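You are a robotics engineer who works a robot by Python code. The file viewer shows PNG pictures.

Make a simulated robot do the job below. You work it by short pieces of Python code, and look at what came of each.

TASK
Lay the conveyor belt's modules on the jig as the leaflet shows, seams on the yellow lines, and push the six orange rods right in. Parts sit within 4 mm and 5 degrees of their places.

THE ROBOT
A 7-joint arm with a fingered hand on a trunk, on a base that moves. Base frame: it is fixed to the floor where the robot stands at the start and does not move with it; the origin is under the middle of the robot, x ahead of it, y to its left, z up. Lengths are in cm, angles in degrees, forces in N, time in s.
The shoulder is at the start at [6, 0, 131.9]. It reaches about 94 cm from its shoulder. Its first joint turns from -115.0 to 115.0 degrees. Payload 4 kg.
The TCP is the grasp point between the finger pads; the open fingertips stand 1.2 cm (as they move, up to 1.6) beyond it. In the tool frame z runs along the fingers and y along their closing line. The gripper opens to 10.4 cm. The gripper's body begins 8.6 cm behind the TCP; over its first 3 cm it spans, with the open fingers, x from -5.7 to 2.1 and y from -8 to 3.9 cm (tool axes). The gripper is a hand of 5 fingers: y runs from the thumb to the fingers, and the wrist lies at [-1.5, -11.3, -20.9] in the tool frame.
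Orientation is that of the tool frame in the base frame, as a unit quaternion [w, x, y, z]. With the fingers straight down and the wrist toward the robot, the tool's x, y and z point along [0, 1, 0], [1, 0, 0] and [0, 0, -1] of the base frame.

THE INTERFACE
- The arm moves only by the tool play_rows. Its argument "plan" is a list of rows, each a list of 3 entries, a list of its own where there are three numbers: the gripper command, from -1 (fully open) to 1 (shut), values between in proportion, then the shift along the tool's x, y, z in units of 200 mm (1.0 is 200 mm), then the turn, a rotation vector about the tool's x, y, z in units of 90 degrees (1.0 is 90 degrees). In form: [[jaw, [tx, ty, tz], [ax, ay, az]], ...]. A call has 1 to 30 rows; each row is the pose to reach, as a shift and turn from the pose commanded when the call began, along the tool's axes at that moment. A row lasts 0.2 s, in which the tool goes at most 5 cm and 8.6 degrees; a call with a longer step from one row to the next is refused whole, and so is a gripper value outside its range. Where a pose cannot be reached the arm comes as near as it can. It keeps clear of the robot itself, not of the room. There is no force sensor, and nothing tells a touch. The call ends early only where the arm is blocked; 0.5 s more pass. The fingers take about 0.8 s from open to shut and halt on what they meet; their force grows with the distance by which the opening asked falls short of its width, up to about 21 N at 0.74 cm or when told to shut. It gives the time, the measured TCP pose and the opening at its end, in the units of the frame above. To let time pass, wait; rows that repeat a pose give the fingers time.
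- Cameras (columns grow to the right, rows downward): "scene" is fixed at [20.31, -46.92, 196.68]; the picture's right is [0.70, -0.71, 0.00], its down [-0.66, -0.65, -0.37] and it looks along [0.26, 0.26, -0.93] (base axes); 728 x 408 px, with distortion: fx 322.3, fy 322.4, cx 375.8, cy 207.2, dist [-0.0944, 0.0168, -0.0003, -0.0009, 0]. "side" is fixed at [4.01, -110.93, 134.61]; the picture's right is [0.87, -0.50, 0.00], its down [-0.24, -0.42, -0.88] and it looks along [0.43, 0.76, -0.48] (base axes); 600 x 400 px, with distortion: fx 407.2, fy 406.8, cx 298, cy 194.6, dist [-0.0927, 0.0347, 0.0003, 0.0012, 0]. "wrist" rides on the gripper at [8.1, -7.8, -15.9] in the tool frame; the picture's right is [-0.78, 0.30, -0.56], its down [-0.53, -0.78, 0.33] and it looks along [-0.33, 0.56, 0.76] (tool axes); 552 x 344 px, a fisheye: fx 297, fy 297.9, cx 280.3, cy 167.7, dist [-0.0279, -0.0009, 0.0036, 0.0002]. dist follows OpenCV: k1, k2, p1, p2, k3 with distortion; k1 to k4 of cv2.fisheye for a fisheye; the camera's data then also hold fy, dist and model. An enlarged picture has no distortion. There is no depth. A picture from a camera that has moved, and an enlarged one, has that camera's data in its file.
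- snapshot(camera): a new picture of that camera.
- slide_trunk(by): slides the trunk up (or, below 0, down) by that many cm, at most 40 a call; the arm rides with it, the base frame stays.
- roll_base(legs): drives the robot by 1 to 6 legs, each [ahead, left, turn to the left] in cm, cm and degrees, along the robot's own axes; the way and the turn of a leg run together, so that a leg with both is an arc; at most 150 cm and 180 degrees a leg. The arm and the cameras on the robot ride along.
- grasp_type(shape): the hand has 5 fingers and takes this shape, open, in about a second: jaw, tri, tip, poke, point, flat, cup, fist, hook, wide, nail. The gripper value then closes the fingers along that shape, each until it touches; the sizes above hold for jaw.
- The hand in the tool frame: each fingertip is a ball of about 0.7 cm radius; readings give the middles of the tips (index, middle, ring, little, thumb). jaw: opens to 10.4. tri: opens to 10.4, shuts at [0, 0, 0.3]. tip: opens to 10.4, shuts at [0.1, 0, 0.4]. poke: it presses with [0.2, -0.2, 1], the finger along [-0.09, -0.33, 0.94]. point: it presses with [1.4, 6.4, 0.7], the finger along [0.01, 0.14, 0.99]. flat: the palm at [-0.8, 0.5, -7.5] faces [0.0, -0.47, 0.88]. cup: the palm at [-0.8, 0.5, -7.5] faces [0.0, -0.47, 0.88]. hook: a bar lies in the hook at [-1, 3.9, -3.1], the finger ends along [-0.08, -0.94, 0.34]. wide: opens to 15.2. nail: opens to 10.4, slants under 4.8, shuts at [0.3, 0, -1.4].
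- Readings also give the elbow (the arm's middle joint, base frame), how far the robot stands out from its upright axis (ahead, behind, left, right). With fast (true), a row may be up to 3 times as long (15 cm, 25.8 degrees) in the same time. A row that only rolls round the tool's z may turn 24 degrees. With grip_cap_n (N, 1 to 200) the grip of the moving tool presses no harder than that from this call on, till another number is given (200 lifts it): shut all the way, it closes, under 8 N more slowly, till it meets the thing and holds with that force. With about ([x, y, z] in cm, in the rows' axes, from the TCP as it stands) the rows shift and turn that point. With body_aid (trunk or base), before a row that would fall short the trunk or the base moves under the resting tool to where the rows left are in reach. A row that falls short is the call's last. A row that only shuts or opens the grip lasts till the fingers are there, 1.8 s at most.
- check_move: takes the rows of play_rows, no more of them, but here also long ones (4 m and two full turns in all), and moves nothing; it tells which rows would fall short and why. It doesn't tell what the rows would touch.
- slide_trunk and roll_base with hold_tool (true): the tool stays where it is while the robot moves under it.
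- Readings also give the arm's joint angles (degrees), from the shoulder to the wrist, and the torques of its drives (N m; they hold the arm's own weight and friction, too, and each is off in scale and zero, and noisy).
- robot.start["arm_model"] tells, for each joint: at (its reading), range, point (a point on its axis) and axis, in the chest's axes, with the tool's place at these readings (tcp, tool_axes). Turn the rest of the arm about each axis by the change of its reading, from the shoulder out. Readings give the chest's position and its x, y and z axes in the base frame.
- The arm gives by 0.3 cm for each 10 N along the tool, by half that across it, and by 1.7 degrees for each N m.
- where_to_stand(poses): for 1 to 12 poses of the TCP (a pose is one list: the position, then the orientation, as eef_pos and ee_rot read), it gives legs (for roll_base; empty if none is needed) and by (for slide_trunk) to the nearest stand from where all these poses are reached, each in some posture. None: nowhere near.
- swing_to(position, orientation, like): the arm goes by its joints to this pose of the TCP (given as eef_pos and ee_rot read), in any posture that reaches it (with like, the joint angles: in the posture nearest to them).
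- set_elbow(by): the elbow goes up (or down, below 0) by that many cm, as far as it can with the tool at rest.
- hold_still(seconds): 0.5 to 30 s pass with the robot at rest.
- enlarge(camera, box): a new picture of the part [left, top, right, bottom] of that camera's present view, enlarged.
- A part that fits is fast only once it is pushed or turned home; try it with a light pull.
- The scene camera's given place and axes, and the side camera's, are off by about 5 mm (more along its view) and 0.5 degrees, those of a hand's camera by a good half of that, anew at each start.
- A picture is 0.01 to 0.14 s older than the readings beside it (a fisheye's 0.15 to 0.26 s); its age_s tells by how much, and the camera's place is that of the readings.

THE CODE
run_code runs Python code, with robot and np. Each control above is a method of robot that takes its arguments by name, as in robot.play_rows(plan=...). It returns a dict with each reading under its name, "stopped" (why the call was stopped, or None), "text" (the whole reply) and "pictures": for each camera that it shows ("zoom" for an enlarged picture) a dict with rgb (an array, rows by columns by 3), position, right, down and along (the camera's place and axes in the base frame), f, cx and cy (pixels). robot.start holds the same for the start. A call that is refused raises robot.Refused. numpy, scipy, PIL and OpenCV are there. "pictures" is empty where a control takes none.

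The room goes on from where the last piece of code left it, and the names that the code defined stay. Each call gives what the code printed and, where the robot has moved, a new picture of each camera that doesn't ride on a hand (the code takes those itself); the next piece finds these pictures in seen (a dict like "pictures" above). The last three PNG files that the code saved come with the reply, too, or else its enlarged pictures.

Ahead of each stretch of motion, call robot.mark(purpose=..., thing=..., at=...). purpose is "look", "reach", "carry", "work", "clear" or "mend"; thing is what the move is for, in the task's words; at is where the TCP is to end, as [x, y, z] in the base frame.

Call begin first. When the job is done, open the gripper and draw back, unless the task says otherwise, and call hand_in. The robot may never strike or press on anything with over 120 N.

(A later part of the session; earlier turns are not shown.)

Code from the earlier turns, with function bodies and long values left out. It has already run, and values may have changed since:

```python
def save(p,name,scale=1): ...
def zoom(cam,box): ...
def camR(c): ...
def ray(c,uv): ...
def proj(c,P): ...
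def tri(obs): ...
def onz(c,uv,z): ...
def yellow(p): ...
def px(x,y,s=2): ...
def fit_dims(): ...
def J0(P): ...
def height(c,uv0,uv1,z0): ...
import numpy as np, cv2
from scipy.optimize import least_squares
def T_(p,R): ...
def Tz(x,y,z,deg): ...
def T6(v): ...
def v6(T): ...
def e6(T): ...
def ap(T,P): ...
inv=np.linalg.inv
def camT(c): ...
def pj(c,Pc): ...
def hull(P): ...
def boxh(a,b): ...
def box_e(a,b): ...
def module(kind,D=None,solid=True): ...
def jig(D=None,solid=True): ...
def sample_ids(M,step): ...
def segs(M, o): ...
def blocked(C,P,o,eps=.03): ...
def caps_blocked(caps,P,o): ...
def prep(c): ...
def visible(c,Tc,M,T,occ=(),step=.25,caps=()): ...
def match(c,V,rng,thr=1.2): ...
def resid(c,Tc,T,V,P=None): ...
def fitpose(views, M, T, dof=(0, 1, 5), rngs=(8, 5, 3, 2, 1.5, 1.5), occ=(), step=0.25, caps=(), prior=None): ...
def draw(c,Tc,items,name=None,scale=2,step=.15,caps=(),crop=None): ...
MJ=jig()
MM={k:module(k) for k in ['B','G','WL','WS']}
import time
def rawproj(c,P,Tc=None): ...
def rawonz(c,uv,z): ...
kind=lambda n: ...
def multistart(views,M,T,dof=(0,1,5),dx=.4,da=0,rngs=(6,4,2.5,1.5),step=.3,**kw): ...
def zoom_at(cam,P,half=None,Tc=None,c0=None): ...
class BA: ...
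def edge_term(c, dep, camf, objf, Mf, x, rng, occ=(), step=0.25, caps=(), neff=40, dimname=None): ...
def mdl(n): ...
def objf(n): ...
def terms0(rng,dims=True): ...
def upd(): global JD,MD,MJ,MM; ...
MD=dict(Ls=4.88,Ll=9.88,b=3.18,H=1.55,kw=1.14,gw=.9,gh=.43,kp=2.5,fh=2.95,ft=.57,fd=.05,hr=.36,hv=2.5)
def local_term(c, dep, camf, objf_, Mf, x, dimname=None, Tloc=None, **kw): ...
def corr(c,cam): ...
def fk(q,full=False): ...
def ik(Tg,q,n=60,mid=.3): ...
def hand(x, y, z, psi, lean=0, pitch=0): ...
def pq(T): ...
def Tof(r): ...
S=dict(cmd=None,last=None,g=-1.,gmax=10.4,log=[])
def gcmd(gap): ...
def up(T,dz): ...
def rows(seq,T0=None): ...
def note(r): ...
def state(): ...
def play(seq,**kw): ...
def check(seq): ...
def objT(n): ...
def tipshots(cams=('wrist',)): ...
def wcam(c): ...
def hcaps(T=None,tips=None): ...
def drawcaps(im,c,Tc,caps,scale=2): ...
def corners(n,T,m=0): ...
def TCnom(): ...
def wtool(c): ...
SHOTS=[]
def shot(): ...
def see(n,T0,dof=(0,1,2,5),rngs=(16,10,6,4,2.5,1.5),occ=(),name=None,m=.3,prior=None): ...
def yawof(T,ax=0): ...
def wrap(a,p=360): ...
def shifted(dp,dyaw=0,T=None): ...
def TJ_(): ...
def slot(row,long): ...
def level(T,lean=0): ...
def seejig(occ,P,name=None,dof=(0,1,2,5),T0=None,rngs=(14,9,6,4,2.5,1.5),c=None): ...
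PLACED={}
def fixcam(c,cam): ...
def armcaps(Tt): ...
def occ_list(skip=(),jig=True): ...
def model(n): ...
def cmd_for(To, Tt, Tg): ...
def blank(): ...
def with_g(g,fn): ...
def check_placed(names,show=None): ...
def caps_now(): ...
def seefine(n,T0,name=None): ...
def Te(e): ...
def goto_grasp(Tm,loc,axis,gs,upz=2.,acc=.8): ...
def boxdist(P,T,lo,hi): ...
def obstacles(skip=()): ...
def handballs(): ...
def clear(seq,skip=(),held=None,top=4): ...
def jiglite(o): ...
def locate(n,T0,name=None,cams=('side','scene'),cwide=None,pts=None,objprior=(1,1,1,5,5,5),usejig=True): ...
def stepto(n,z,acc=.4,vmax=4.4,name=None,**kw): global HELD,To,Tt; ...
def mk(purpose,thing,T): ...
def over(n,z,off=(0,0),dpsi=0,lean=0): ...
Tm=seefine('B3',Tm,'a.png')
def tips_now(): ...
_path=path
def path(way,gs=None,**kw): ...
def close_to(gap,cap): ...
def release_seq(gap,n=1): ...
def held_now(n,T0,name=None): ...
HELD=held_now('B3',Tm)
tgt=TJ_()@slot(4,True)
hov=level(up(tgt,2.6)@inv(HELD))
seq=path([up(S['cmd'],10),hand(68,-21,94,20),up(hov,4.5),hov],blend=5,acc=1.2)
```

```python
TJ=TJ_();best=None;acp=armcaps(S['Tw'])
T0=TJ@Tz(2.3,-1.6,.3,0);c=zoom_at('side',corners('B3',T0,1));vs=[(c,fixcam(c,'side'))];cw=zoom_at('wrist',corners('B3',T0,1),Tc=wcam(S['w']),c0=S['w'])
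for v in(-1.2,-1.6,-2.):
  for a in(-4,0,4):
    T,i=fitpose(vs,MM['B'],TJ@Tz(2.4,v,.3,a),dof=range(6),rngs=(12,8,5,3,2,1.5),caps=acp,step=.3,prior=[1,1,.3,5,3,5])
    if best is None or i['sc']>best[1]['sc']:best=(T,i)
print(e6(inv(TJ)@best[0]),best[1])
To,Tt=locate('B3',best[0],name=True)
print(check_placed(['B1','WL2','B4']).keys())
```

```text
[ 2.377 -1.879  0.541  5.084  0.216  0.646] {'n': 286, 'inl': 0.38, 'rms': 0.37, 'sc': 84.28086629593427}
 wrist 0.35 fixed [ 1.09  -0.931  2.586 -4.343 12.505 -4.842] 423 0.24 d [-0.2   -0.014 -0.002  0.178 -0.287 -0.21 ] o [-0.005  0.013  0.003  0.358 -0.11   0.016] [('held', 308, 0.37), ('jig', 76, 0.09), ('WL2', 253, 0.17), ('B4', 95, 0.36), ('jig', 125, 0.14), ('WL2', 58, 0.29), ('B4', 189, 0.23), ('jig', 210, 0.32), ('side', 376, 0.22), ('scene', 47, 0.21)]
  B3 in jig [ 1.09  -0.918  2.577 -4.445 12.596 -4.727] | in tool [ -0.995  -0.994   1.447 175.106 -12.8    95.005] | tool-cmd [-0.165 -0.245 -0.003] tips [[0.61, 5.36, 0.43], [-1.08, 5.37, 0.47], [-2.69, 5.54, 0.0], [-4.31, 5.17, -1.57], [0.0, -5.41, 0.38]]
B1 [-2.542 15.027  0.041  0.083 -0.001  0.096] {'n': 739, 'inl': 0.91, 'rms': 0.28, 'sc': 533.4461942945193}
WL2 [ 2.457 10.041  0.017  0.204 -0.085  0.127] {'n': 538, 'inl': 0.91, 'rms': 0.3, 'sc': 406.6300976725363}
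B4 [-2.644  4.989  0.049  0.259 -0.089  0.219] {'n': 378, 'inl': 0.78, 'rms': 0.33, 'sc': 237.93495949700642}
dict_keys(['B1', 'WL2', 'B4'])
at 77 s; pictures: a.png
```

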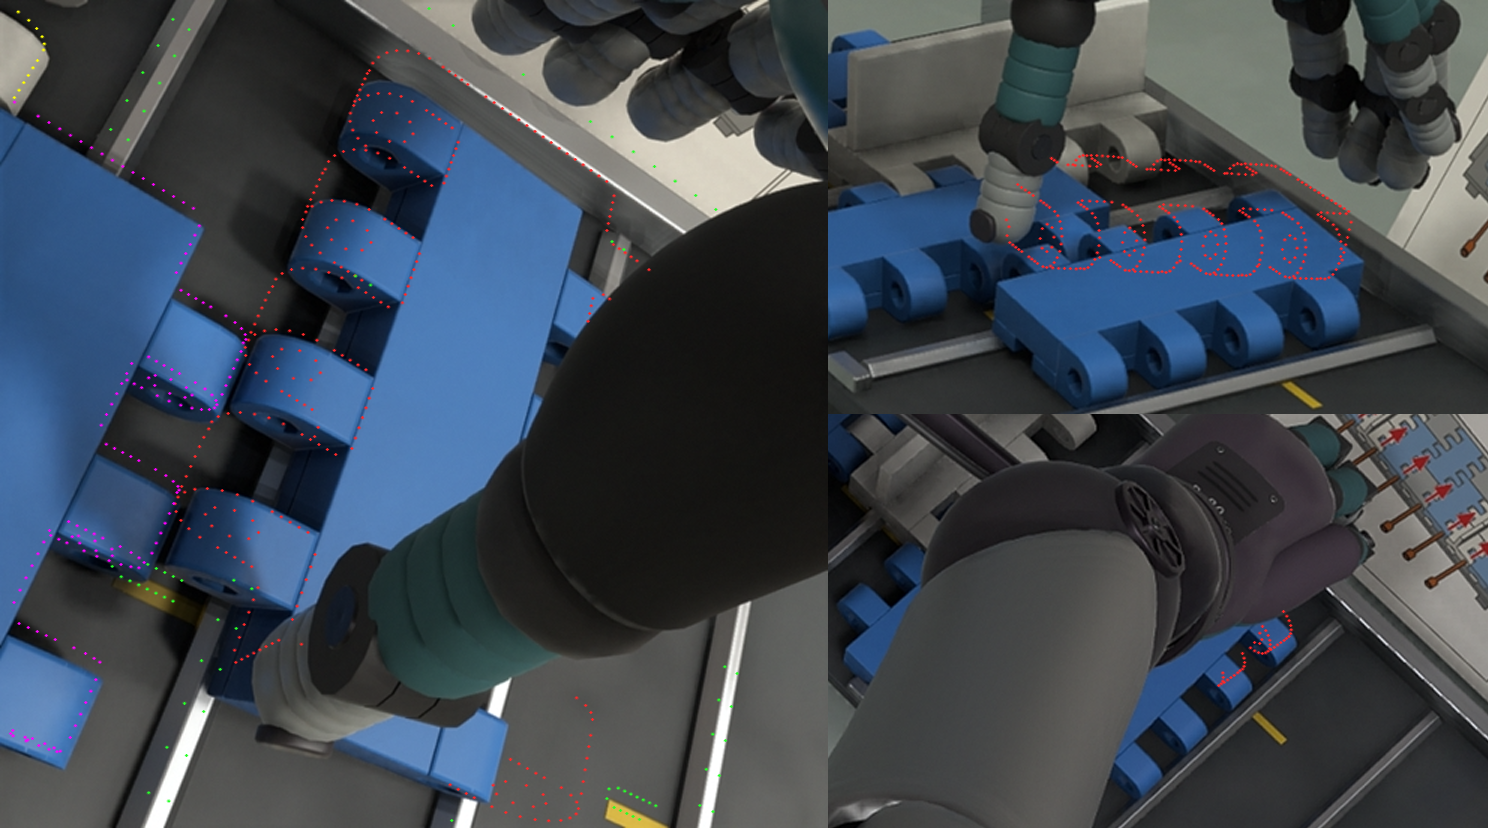

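```python
save(c,'a.png',2);save(cw,'b.png',2)
```

```text
at 77 s; pictures: a.png, b.png
```

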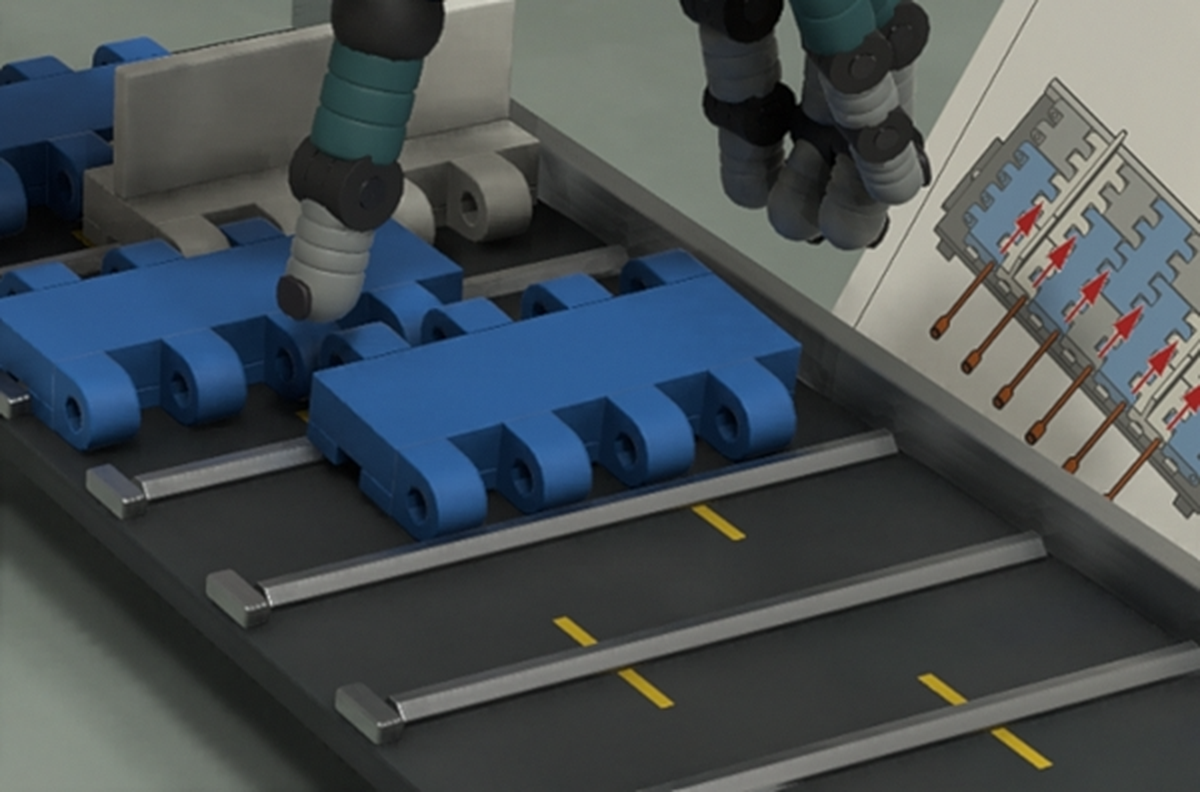

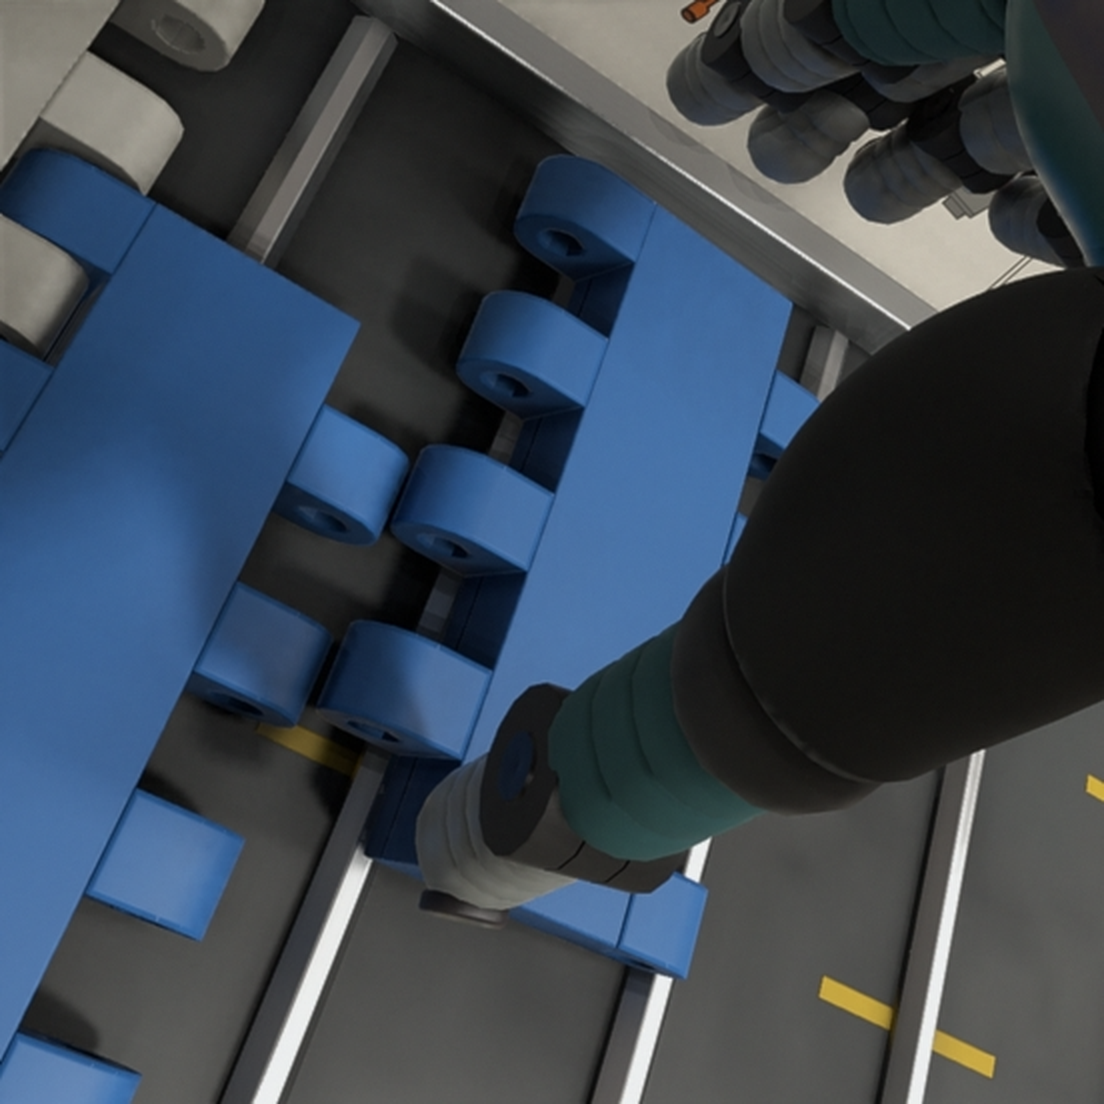

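```python
def pnp(obs,T0):
    s=least_squares(lambda x:np.concatenate([pj(c_,ap(inv(Tc)@T0@T6(x),[P]))[0]-px(*uv) for c_,Tc,P,uv in obs]),np.zeros(6));return T0@T6(s.x),np.abs(s.fun).max()
L=4.95;H=1.56;Tc=fixcam(c,'side');Tw_=wcam(cw)
obs=[(c,Tc,P,uv) for P,uv in [((-L,1.6,H),(314,372)),((L,-1.6,H),(800,347)),((L,1.6,H),(714,274)),((-L,-2.5,.78),(419,503)),((-L+7.5,-2.5,.78),(727,416))]]+[(cw,Tw_,P,uv) for P,uv in [((L,1.6,H),(656,203)),((L,-1.6,H),(794,302)),((-L,-1.6,H),(617,950)),((L-7.5,1.6,H),(491,671))]]
T,e_=pnp(obs,T0);print(e6(inv(TJ)@T),e_)
To,Tt=locate('B3',T,name=True)
```

```text
[ 1.465 -1.523  0.367  4.978  0.03   1.635] 2.902336883917883
 wrist 0.86 fixed [ 1.499 -1.429  0.318  5.981 -0.222  1.62 ] 508 0.9 d [-0.003  0.127  0.056  0.034 -0.109 -0.041] o [ 0.01  -0.017 -0.034  0.441 -0.176  0.03 ] [('held', 300, 0.82), ('jig', 86, 0.95), ('WL2', 258, 0.83), ('B4', 84, 0.62), ('jig', 126, 0.87), ('WL2', 64, 0.88), ('B4', 191, 0.71), ('jig', 215, 0.88), ('side', 431, 0.89), ('scene', 82, 0.93)]
  B3 in jig [ 1.503 -1.418  0.314  5.925 -0.183  1.592] | in tool [  -1.653   -0.775    3.772 -174.339    0.105   88.755] | tool-cmd [ 0.031 -0.104  0.056] tips [[0.61, 5.36, 0.43], [-1.08, 5.37, 0.47], [-2.69, 5.54, 0.0], [-4.31, 5.17, -1.57], [0.0, -5.41, 0.38]]
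at 77 s; pictures: a.png
```

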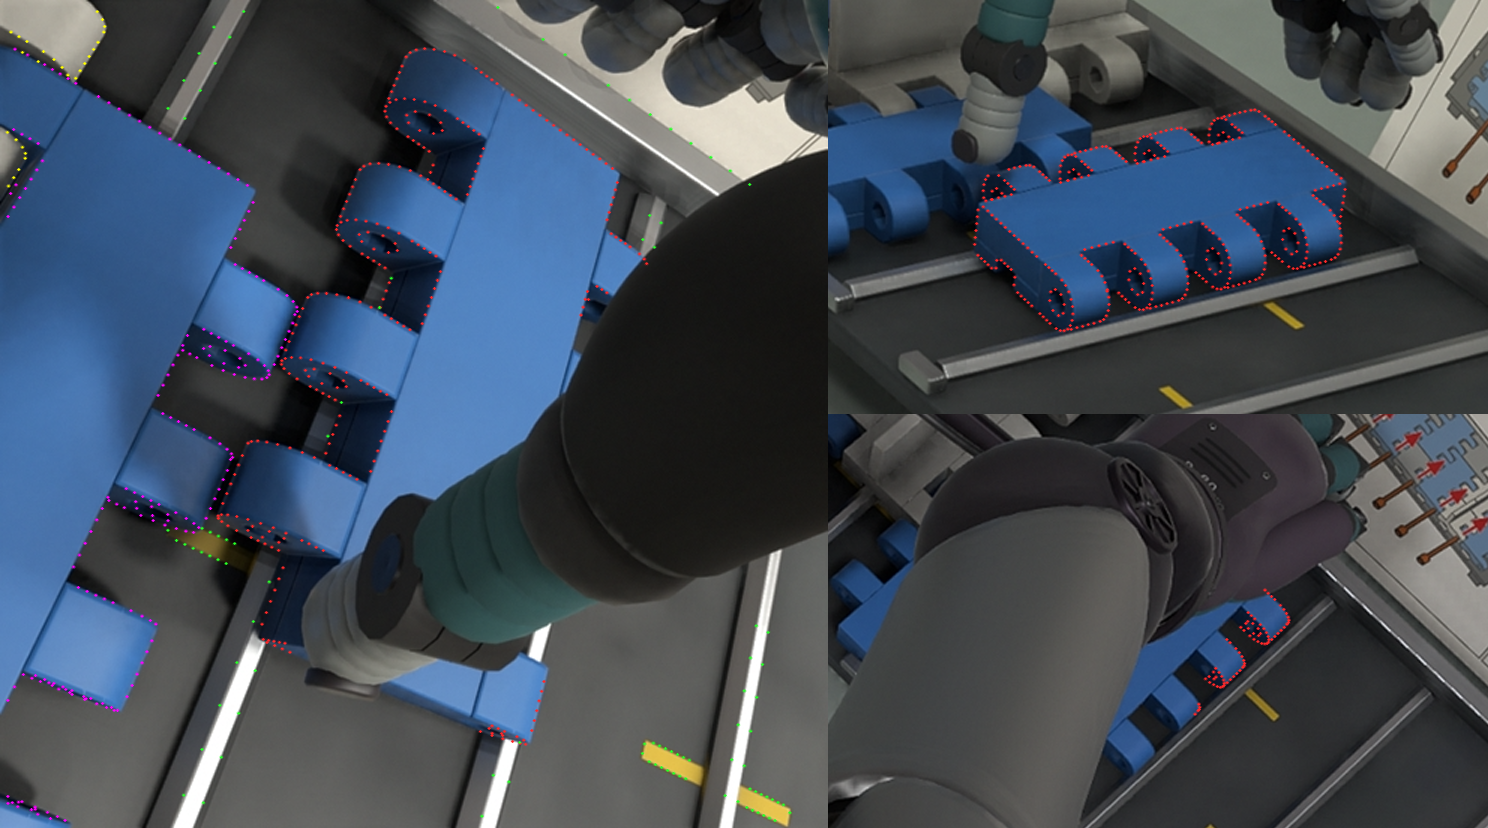

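```python
PLACED.update(check_placed(['B4']))
def jhand(tip,uvz,psi=0,lean=0,pitch=0):
    # true tool pose that puts the tool point tip at uvz of the jig frame
    T=hand(0,0,0,psi,lean,pitch);T[:3,3]=np.array(uvz)-T[:3,:3]@np.array(tip);return TJ_()@T
def tocmd(T): return S['cmd']@inv(Tt)@T
th=np.array(S['last']['fingertips'][4])
W=[tocmd(jhand(th,p,0,0,pt)) for p,pt in [((-4.8,-1.5,3.0),-9),((-4.8,-1.5,1.3),-11),((-4.5,-1.5,1.3),-11)]]
mk('mend','fallen blue module of row 4',tocmd(jhand(th,(-3.39,-1.5,1.3),0,0,-11)))
seq=path(W,blend=.6,acc=.6);clear(seq,['B3'])
c0=S['cmd'];Wend=tocmd(jhand(th,(-3.39,-1.5,1.3),0,0,-11));S['cmd']=W[-1];seq+=path([Wend],acc=.2,vmax=.35,wmax=1);S['cmd']=c0
To0=To;play(seq);time.sleep(.3);shot();To,Tt=locate('B3',To0@Tz(.88,0,0,0),name=True)
```

```text
B4 [-2.636  5.003  0.043  0.246 -0.094  0.202] {'n': 378, 'inl': 0.78, 'rms': 0.32, 'sc': 238.40507972975394}
clearance [('deck', (0.5, 5)), ('fence', (1.6, 0)), ('B4', (1.8, 0)), ('table', (5.0, 6))] of 7
t 79.5 stop None pos [64.17, -32.31, 87.22] err [-0.1    0.03  -0.026] [ 0.041  0.282 -0.244] gap 9.42 q [108.0, 99.4, 47.0, 107.7, 4.4, -13.8, -111.1] chest [26.05, -6.07, 132.23]
 wrist 0.83 fixed [ 2.046 -1.495  0.342  6.01  -0.046  1.528] 378 0.89 d [ 0.01  -0.045  0.05  -0.148 -0.156  0.015] o [ 0.013  0.    -0.008  0.462 -0.221  0.129] [('held', 337, 0.76), ('jig', 79, 0.54), ('WL2', 171, 0.25), ('B4', 94, 0.46), ('jig', 110, 0.32), ('B4', 158, 0.42), ('jig', 192, 0.43), ('side', 379, 0.83)]
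  B3 in jig [ 2.065 -1.454  0.315  5.828 -0.013  1.65 ] | in tool [   0.099   -0.073    2.413 -173.394  -10.768   88.321] | tool-cmd [-0.134 -0.121  0.041] tips [[0.61, 5.36, 0.43], [-1.08, 5.37, 0.47], [-2.69, 5.54, 0.0], [-4.31, 5.17, -1.57], [0.0, -5.41, 0.38]]
at 80 s; pictures: scene, side, a.png
```

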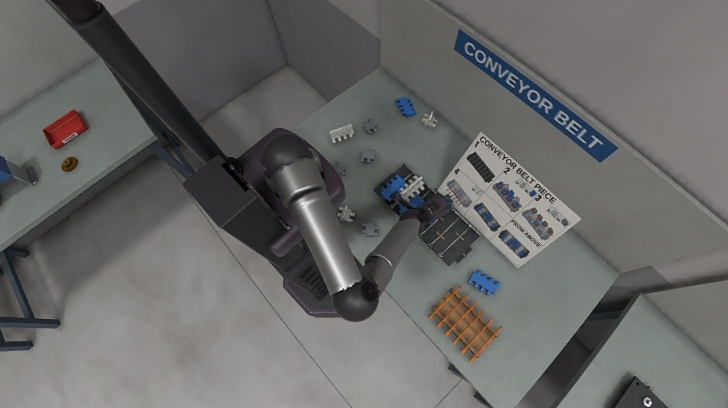

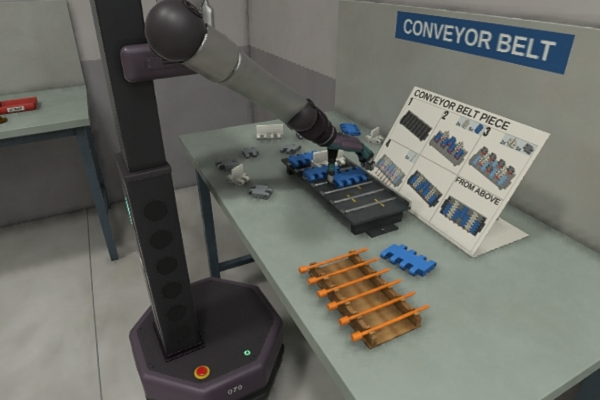

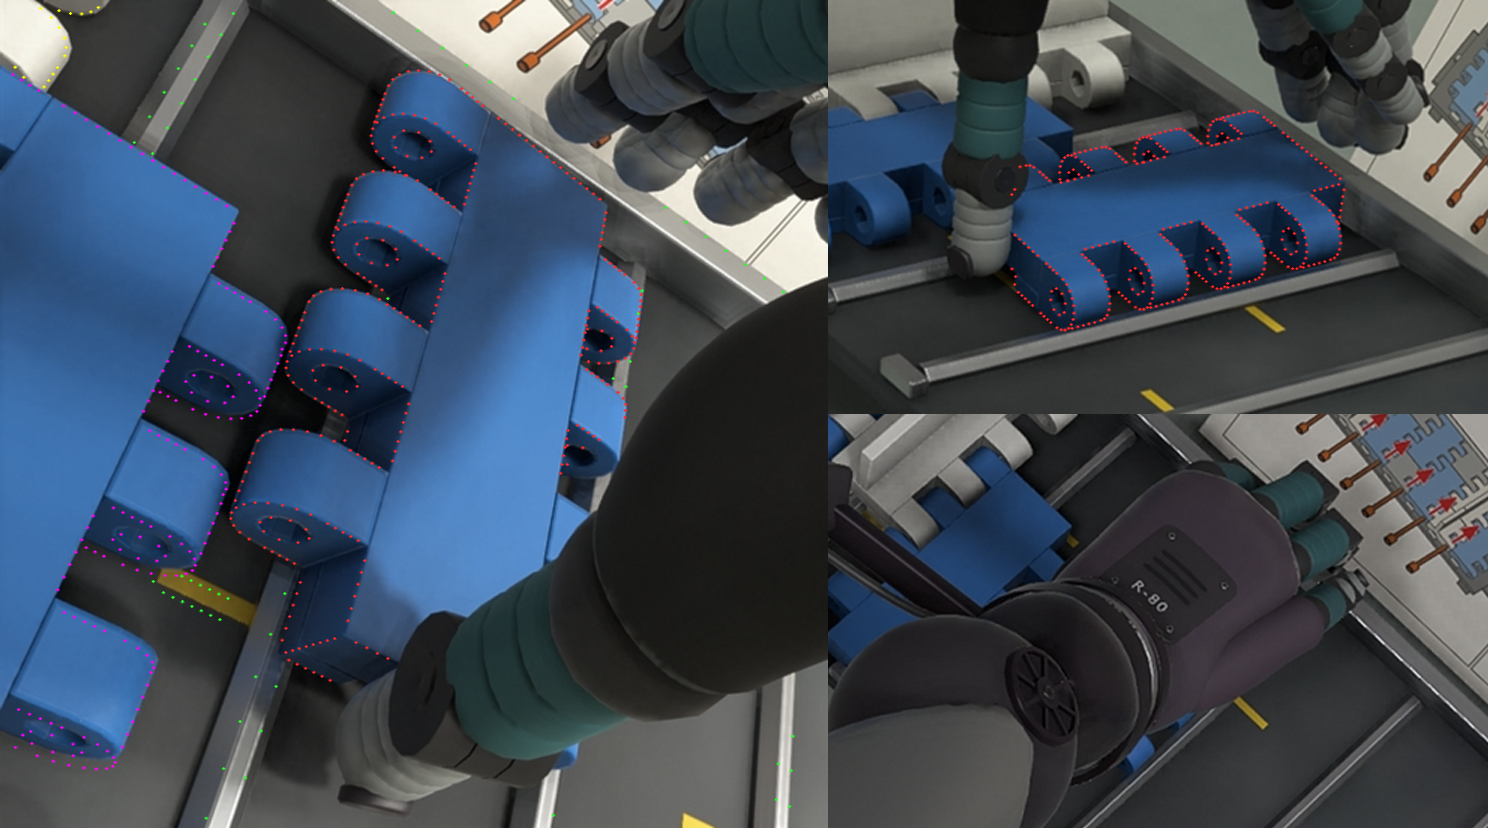

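```python
shot();print(e6(camT(SHOTS[-1]['w']))-e6(camT(SHOTS[-2]['w'])));To,Tt=locate('B3',To,name=True)
Tb,i,c=see('B4',TJ@PLACED['B4'],dof=range(6),rngs=(16,10,6,4,2.5,1.5,1.5),occ=[(MM['B'],To)],name='b.png',prior=[1,1,1,.3,.3,.3]);print(e6(inv(TJ)@Tb),i)
Th,i,c=see('B3',To,dof=range(6),rngs=(10,6,4,2.5,1.5,1.5));print(e6(inv(TJ)@Th),i,e6(PLACED['B4']@inv(Tb)@Th))
```

```text
[0. 0. 0. 0. 0. 0.]
 wrist 0.85 fixed [ 2.05  -1.491  0.34   6.005 -0.048  1.507] 378 0.89 d [ 0.008 -0.042  0.053 -0.132 -0.129  0.014] o [ 0.017 -0.003 -0.014  0.484 -0.247  0.133] [('held', 337, 0.73), ('jig', 79, 0.58), ('WL2', 171, 0.22), ('B4', 94, 0.39), ('jig', 110, 0.33), ('B4', 158, 0.39), ('jig', 192, 0.44), ('side', 379, 0.84)]
  B3 in jig [ 2.065 -1.454  0.315  5.821 -0.014  1.646] | in tool [   0.092   -0.071    2.415 -173.419  -10.74    88.319] | tool-cmd [-0.135 -0.115  0.043] tips [[0.61, 5.36, 0.43], [-1.08, 5.37, 0.47], [-2.69, 5.54, 0.0], [-4.31, 5.17, -1.57], [0.0, -5.41, 0.38]]
[-2.534  5.034 -0.066 -0.098  0.158  0.257] {'n': 429, 'inl': 0.8, 'rms': 0.34, 'sc': 266.8338756600318}
[ 2.032 -1.406  0.274  5.448  0.373  1.506] {'n': 298, 'inl': 0.85, 'rms': 0.39, 'sc': 191.9550198758634} [ 1.923 -1.443  0.364  5.786  0.114  1.453]
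at 80 s; pictures: a.png, b.png
```

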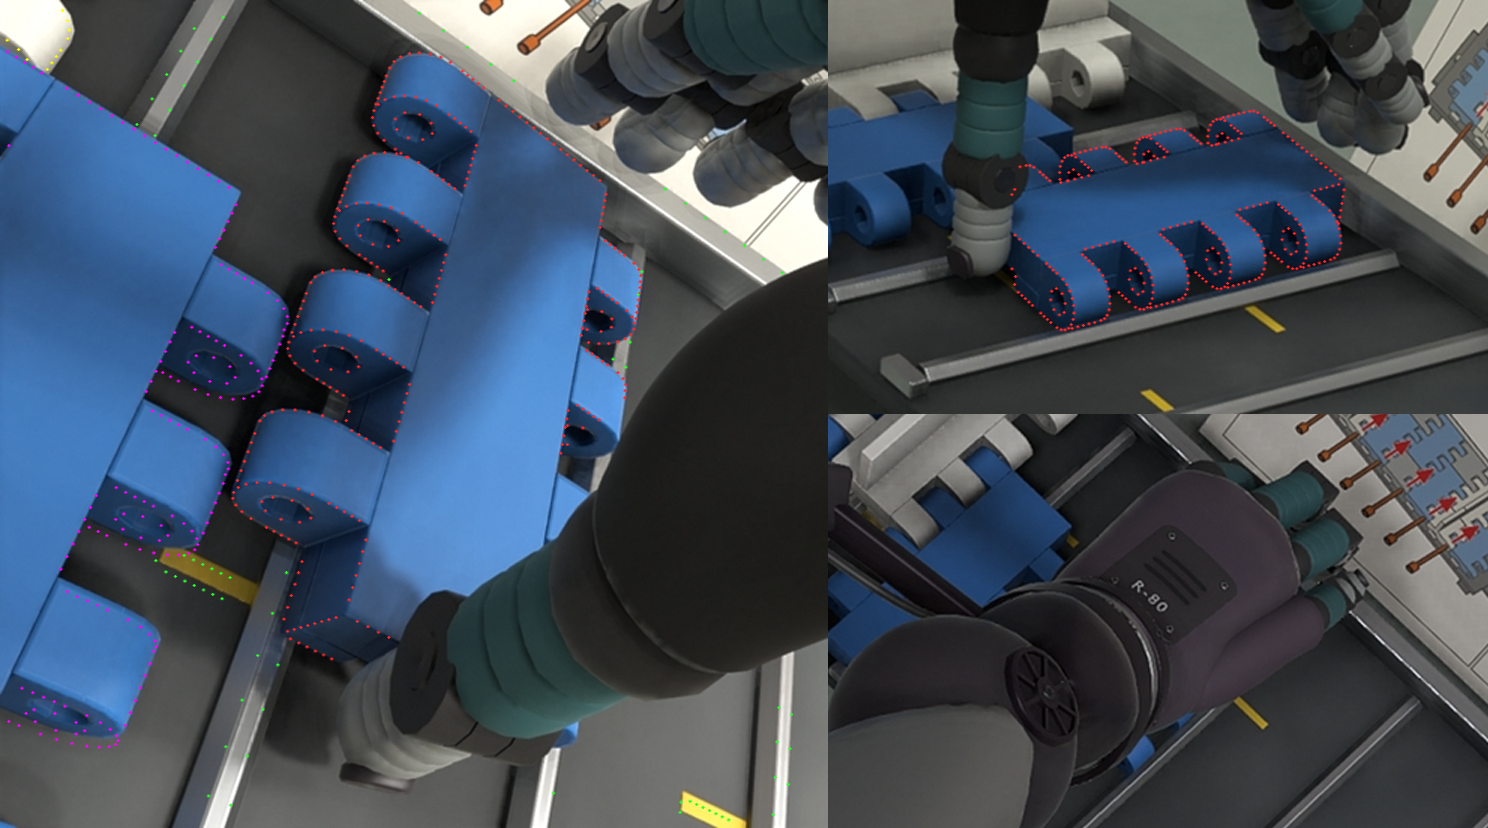

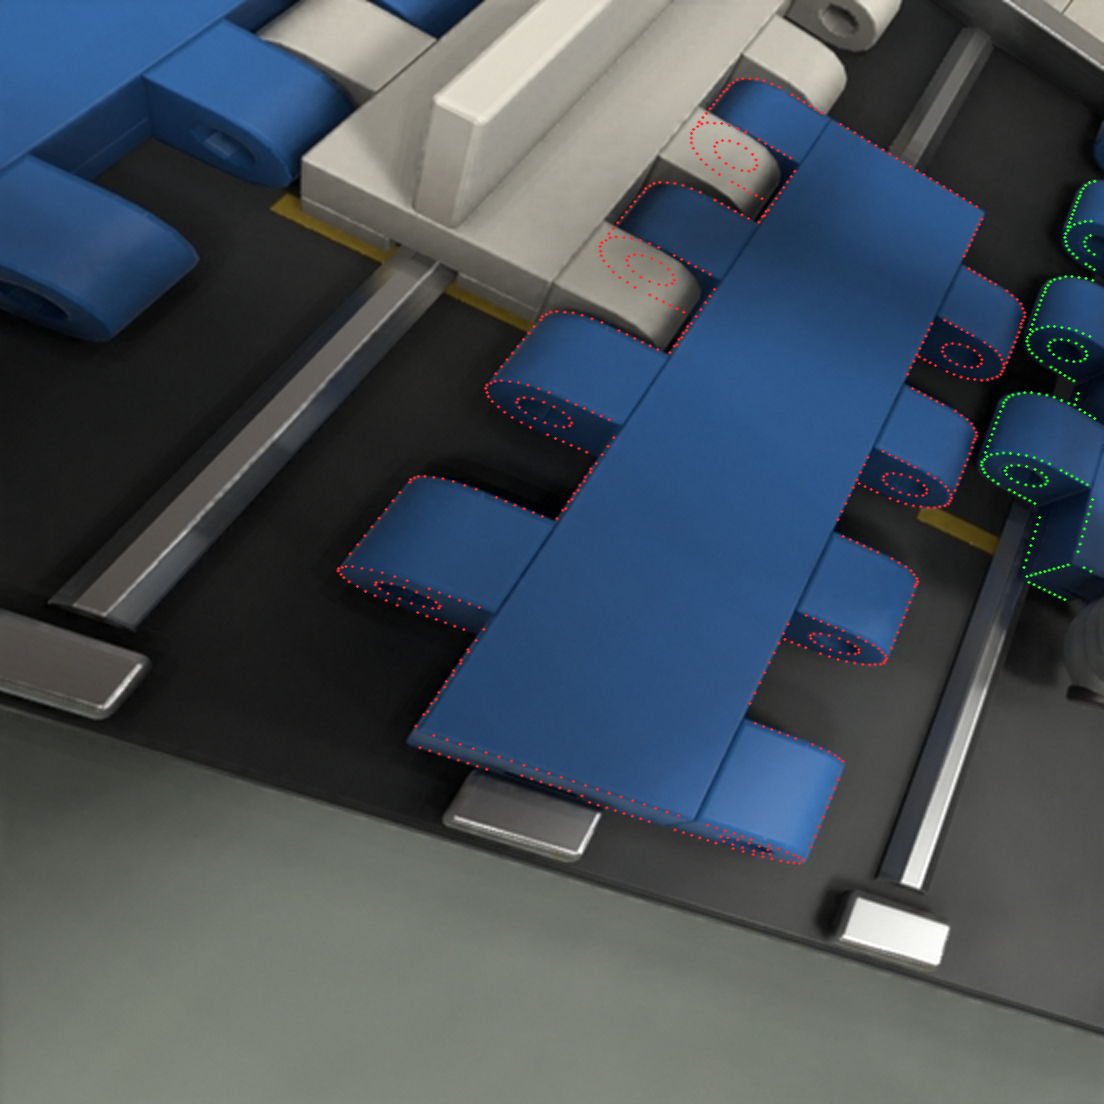

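```python
def camfit(ref,occ_extra=(),D0=None,boxes=None,rngs=(10,7,5,3,2,1.5,1.5),show=None):
    # true pose of the wrist camera from placed modules and the jig
    TJ=TJ_();w=S['w'];cp=caps_now()
    pics=[zoom('wrist',b) for b in boxes];Tc=wcam(pics[0]);Cw=T_(S['Tw'][:3,3],np.eye(3));Dw=lambda x:Cw@T6(x['d'])@inv(Cw)
    b=BA();b.add('d',np.zeros(6) if D0 is None else v6(inv(Cw)@D0@Cw),[.3,.3,.3,.3,.3,.3],mu=np.zeros(6));camf=lambda x:Dw(x)@Tc
    ML=jiglite(ap(inv(TJ),Tc[:3,3]));oth=[(k,model(k),TJ@PLACED[k]) for k in ref]
    for rw in rngs:
        cpw=[(ap(Dw(b.x),p),ap(Dw(b.x),q),r) for p,q,r in cp];tt=[];ex=[(m,Dw(b.x)@T) for m,T in occ_extra]
        for cw in pics:
            tt.append(('jig',edge_term(cw,['d'],camf,lambda x:TJ,lambda x,s:ML,b.x,rw,[(m,T) for k,m,T in oth]+ex,.12,cpw,neff=20)))
            for k,m,T in oth: tt.append((k,edge_term(cw,['d'],camf,lambda x,T=T:T,lambda x,s,m=m:m,b.x,rw,[(m2,T2) for k2,m2,T2 in oth if k2!=k]+ex+[(MJ,TJ)],.25,cpw,neff=30)))
        b.solve([t for _,t in tt],3)
    print('d',b.x['d'],[(k,len(t[1](b.x)),round(float((np.abs(t[1](b.x))<.8).mean()),2)) for k,t in tt if len(t[1](b.x))>20])
    if show: draw(pics[0],camf(b.x),[(ML,TJ)]+[(m,T) for k,m,T in oth]+ex,show,caps=cpw,step=.2)
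    return Dw(b.x)
D=camfit(['B4','WL2','B1'],[(MM['B'],Th)],TJ@PLACED['B4']@inv(Tb),[[110,110,330,330],[60,60,230,230],[270,190,424,344]],show='a.png')
print(e6(inv(TJ)@D@Th))
c=zoom_at('side',corners('B3',To));vs=[(c,fixcam(c,'side'))]
draw(c,vs[0][1],[(MM['B'],D@Th),(MM['B'],TJ@PLACED['B4']),(MJ,TJ)],'b.png',caps=armcaps(S['Tw']));
```

```text
d [-0.12   0.     0.137  0.081 -0.051 -0.028] [('jig', 164, 0.87), ('B4', 329, 0.69), ('WL2', 167, 0.87), ('jig', 116, 0.91), ('B4', 180, 0.73), ('WL2', 442, 0.77), ('B1', 68, 0.78), ('jig', 187, 0.91)]
[ 1.914 -1.41   0.411  5.531  0.325  1.479]
at 80 s; pictures: a.png, b.png
```

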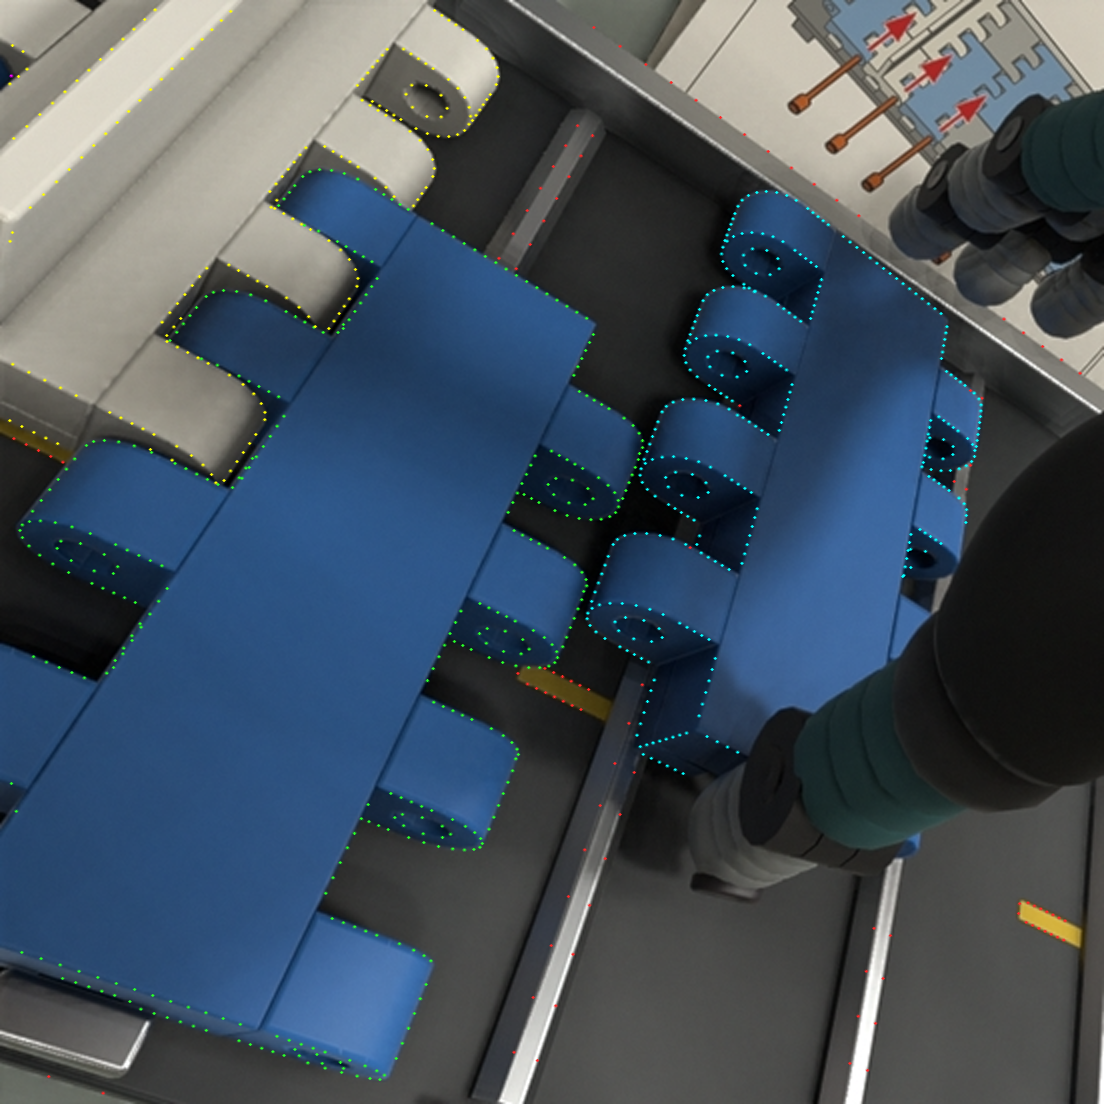

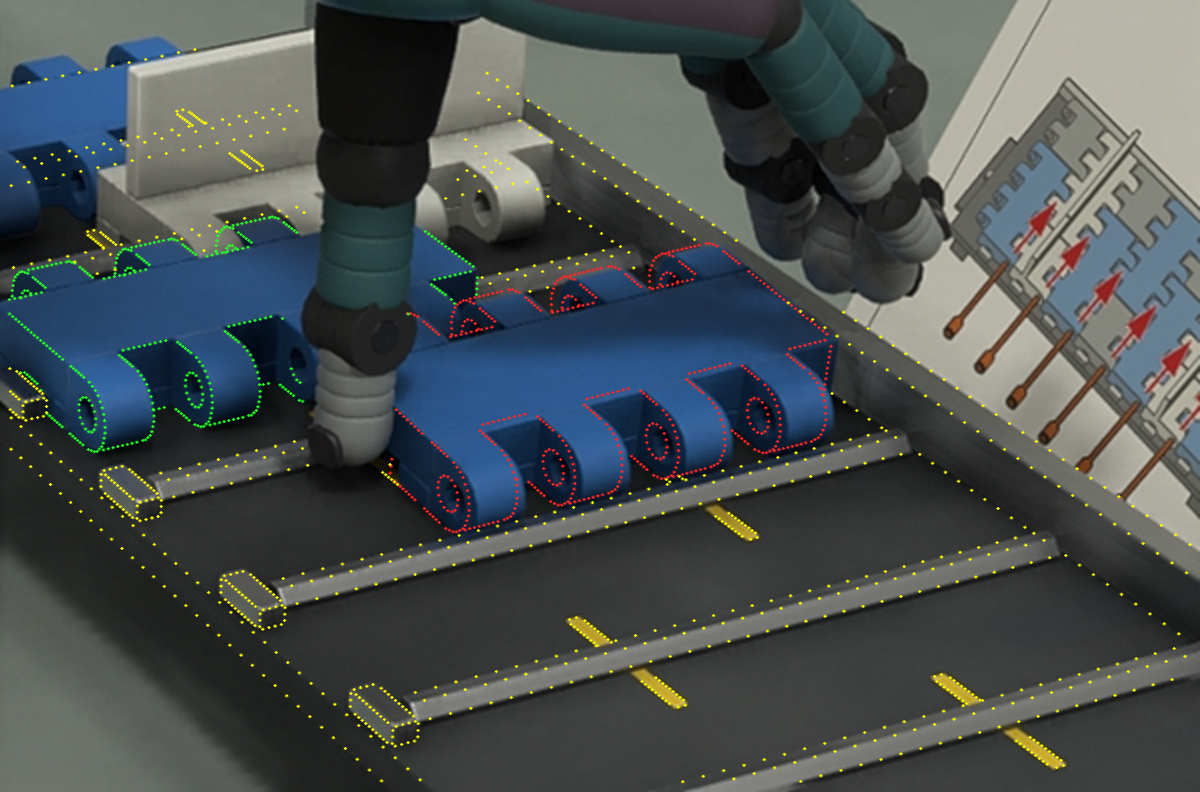

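```python
CL=[(cc,T) for sh in SHOTS for cc,n,T in sh['views'] if n=='B1']
cl3=zoom_at('wrist',corners('B3',Th,.3),Tc=wcam(S['w']),c0=S['w'])
items=[(cc,T,caps_now()[:0],[]) for cc,T in CL]+[(cl3,Th,caps_now(),[(MM['B'],Tb)])]
cl4=zoom_at('wrist',corners('B4',Tb,.3),Tc=wcam(S['w']),c0=S['w']);items.append((cl4,Tb,caps_now(),[(MM['WL'],inv(D)@TJ@PLACED['WL2'])]))
b=BA();b.add('md',[MD[k] for k in mk_] if False else [MD[k] for k in MD],[.001 if k in('kp','hv') else .1 for k in MD],mu=[2.5 if k in('kp','hv') else MD[k] for k in MD]);keys=list(MD)
for j,it in enumerate(items):
    T,i=fitpose([(it[0],wcam(it[0]))],MM['B'],it[1],dof=range(6),rngs=(16,10,6,4,2.5,1.5),caps=it[2],occ=it[3]);items[j]=(it[0],T,it[2],it[3]);b.add('p%d'%j,np.zeros(6),5);print(i)
for rng in(3,2.5,2,2,1.5):
    tt=[edge_term(cc,['p%d'%j,'md'],lambda x,T=wcam(cc):T,lambda x,T=T,j=j:T@T6(x['p%d'%j]),lambda x,s:module('B',dict(zip(keys,x['md'])),s),b.x,rng,oc,.12,cp,neff=200,dimname='md') for j,(cc,T,cp,oc) in enumerate(items)]
    b.solve(tt,3)
print({k:round(float(v),3) for k,v in MD.items()});print(dict(zip(keys,b.x['md'].round(3).tolist())));print([(b.x['p%d'%j],round(float((np.abs(t[1](b.x))<.5).mean()),2)) for j,t in enumerate(tt)])
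j=2;cc,T,cp,oc=items[j];cz=zoom('wrist',[215,150,275,210]);draw(cz,wcam(cz),[(module('B',dict(zip(keys,b.x['md']))),T@T6(b.x['p2']))],'a.png',step=.1);
```

```text
{'n': 438, 'inl': 0.83, 'rms': 0.32, 'sc': 291.7165446467801}
{'n': 433, 'inl': 0.67, 'rms': 0.32, 'sc': 232.9531824970981}
{'n': 298, 'inl': 0.84, 'rms': 0.39, 'sc': 192.30860938571934}
{'n': 388, 'inl': 0.86, 'rms': 0.33, 'sc': 271.3871215022308}
{'Ls': 4.893, 'Ll': 9.886, 'b': 3.184, 'H': 1.557, 'kw': 1.13, 'gw': 0.922, 'gh': 0.499, 'kp': 2.5, 'fh': 2.977, 'ft': 0.562, 'fd': 0.021, 'hr': 0.373, 'hv': 2.505}
{'Ls': 4.893, 'Ll': 9.883, 'b': 3.175, 'H': 1.581, 'kw': 1.131, 'gw': 0.926, 'gh': 0.451, 'kp': 2.499, 'fh': 2.977, 'ft': 0.562, 'fd': 0.021, 'hr': 0.351, 'hv': 2.501}
[(array([ 0.008, -0.008, -0.036,  0.18 , -0.122,  0.042]), 0.78), (array([ 0.01 , -0.011, -0.038,  0.057, -0.124,  0.033]), 0.62), (array([ 0.02 , -0.015, -0.044,  0.18 , -0.145,  0.051]), 0.71), (array([ 0.007, -0.001, -0.034,  0.081, -0.113,  0.02 ]), 0.7)]
at 80 s; pictures: a.png
```

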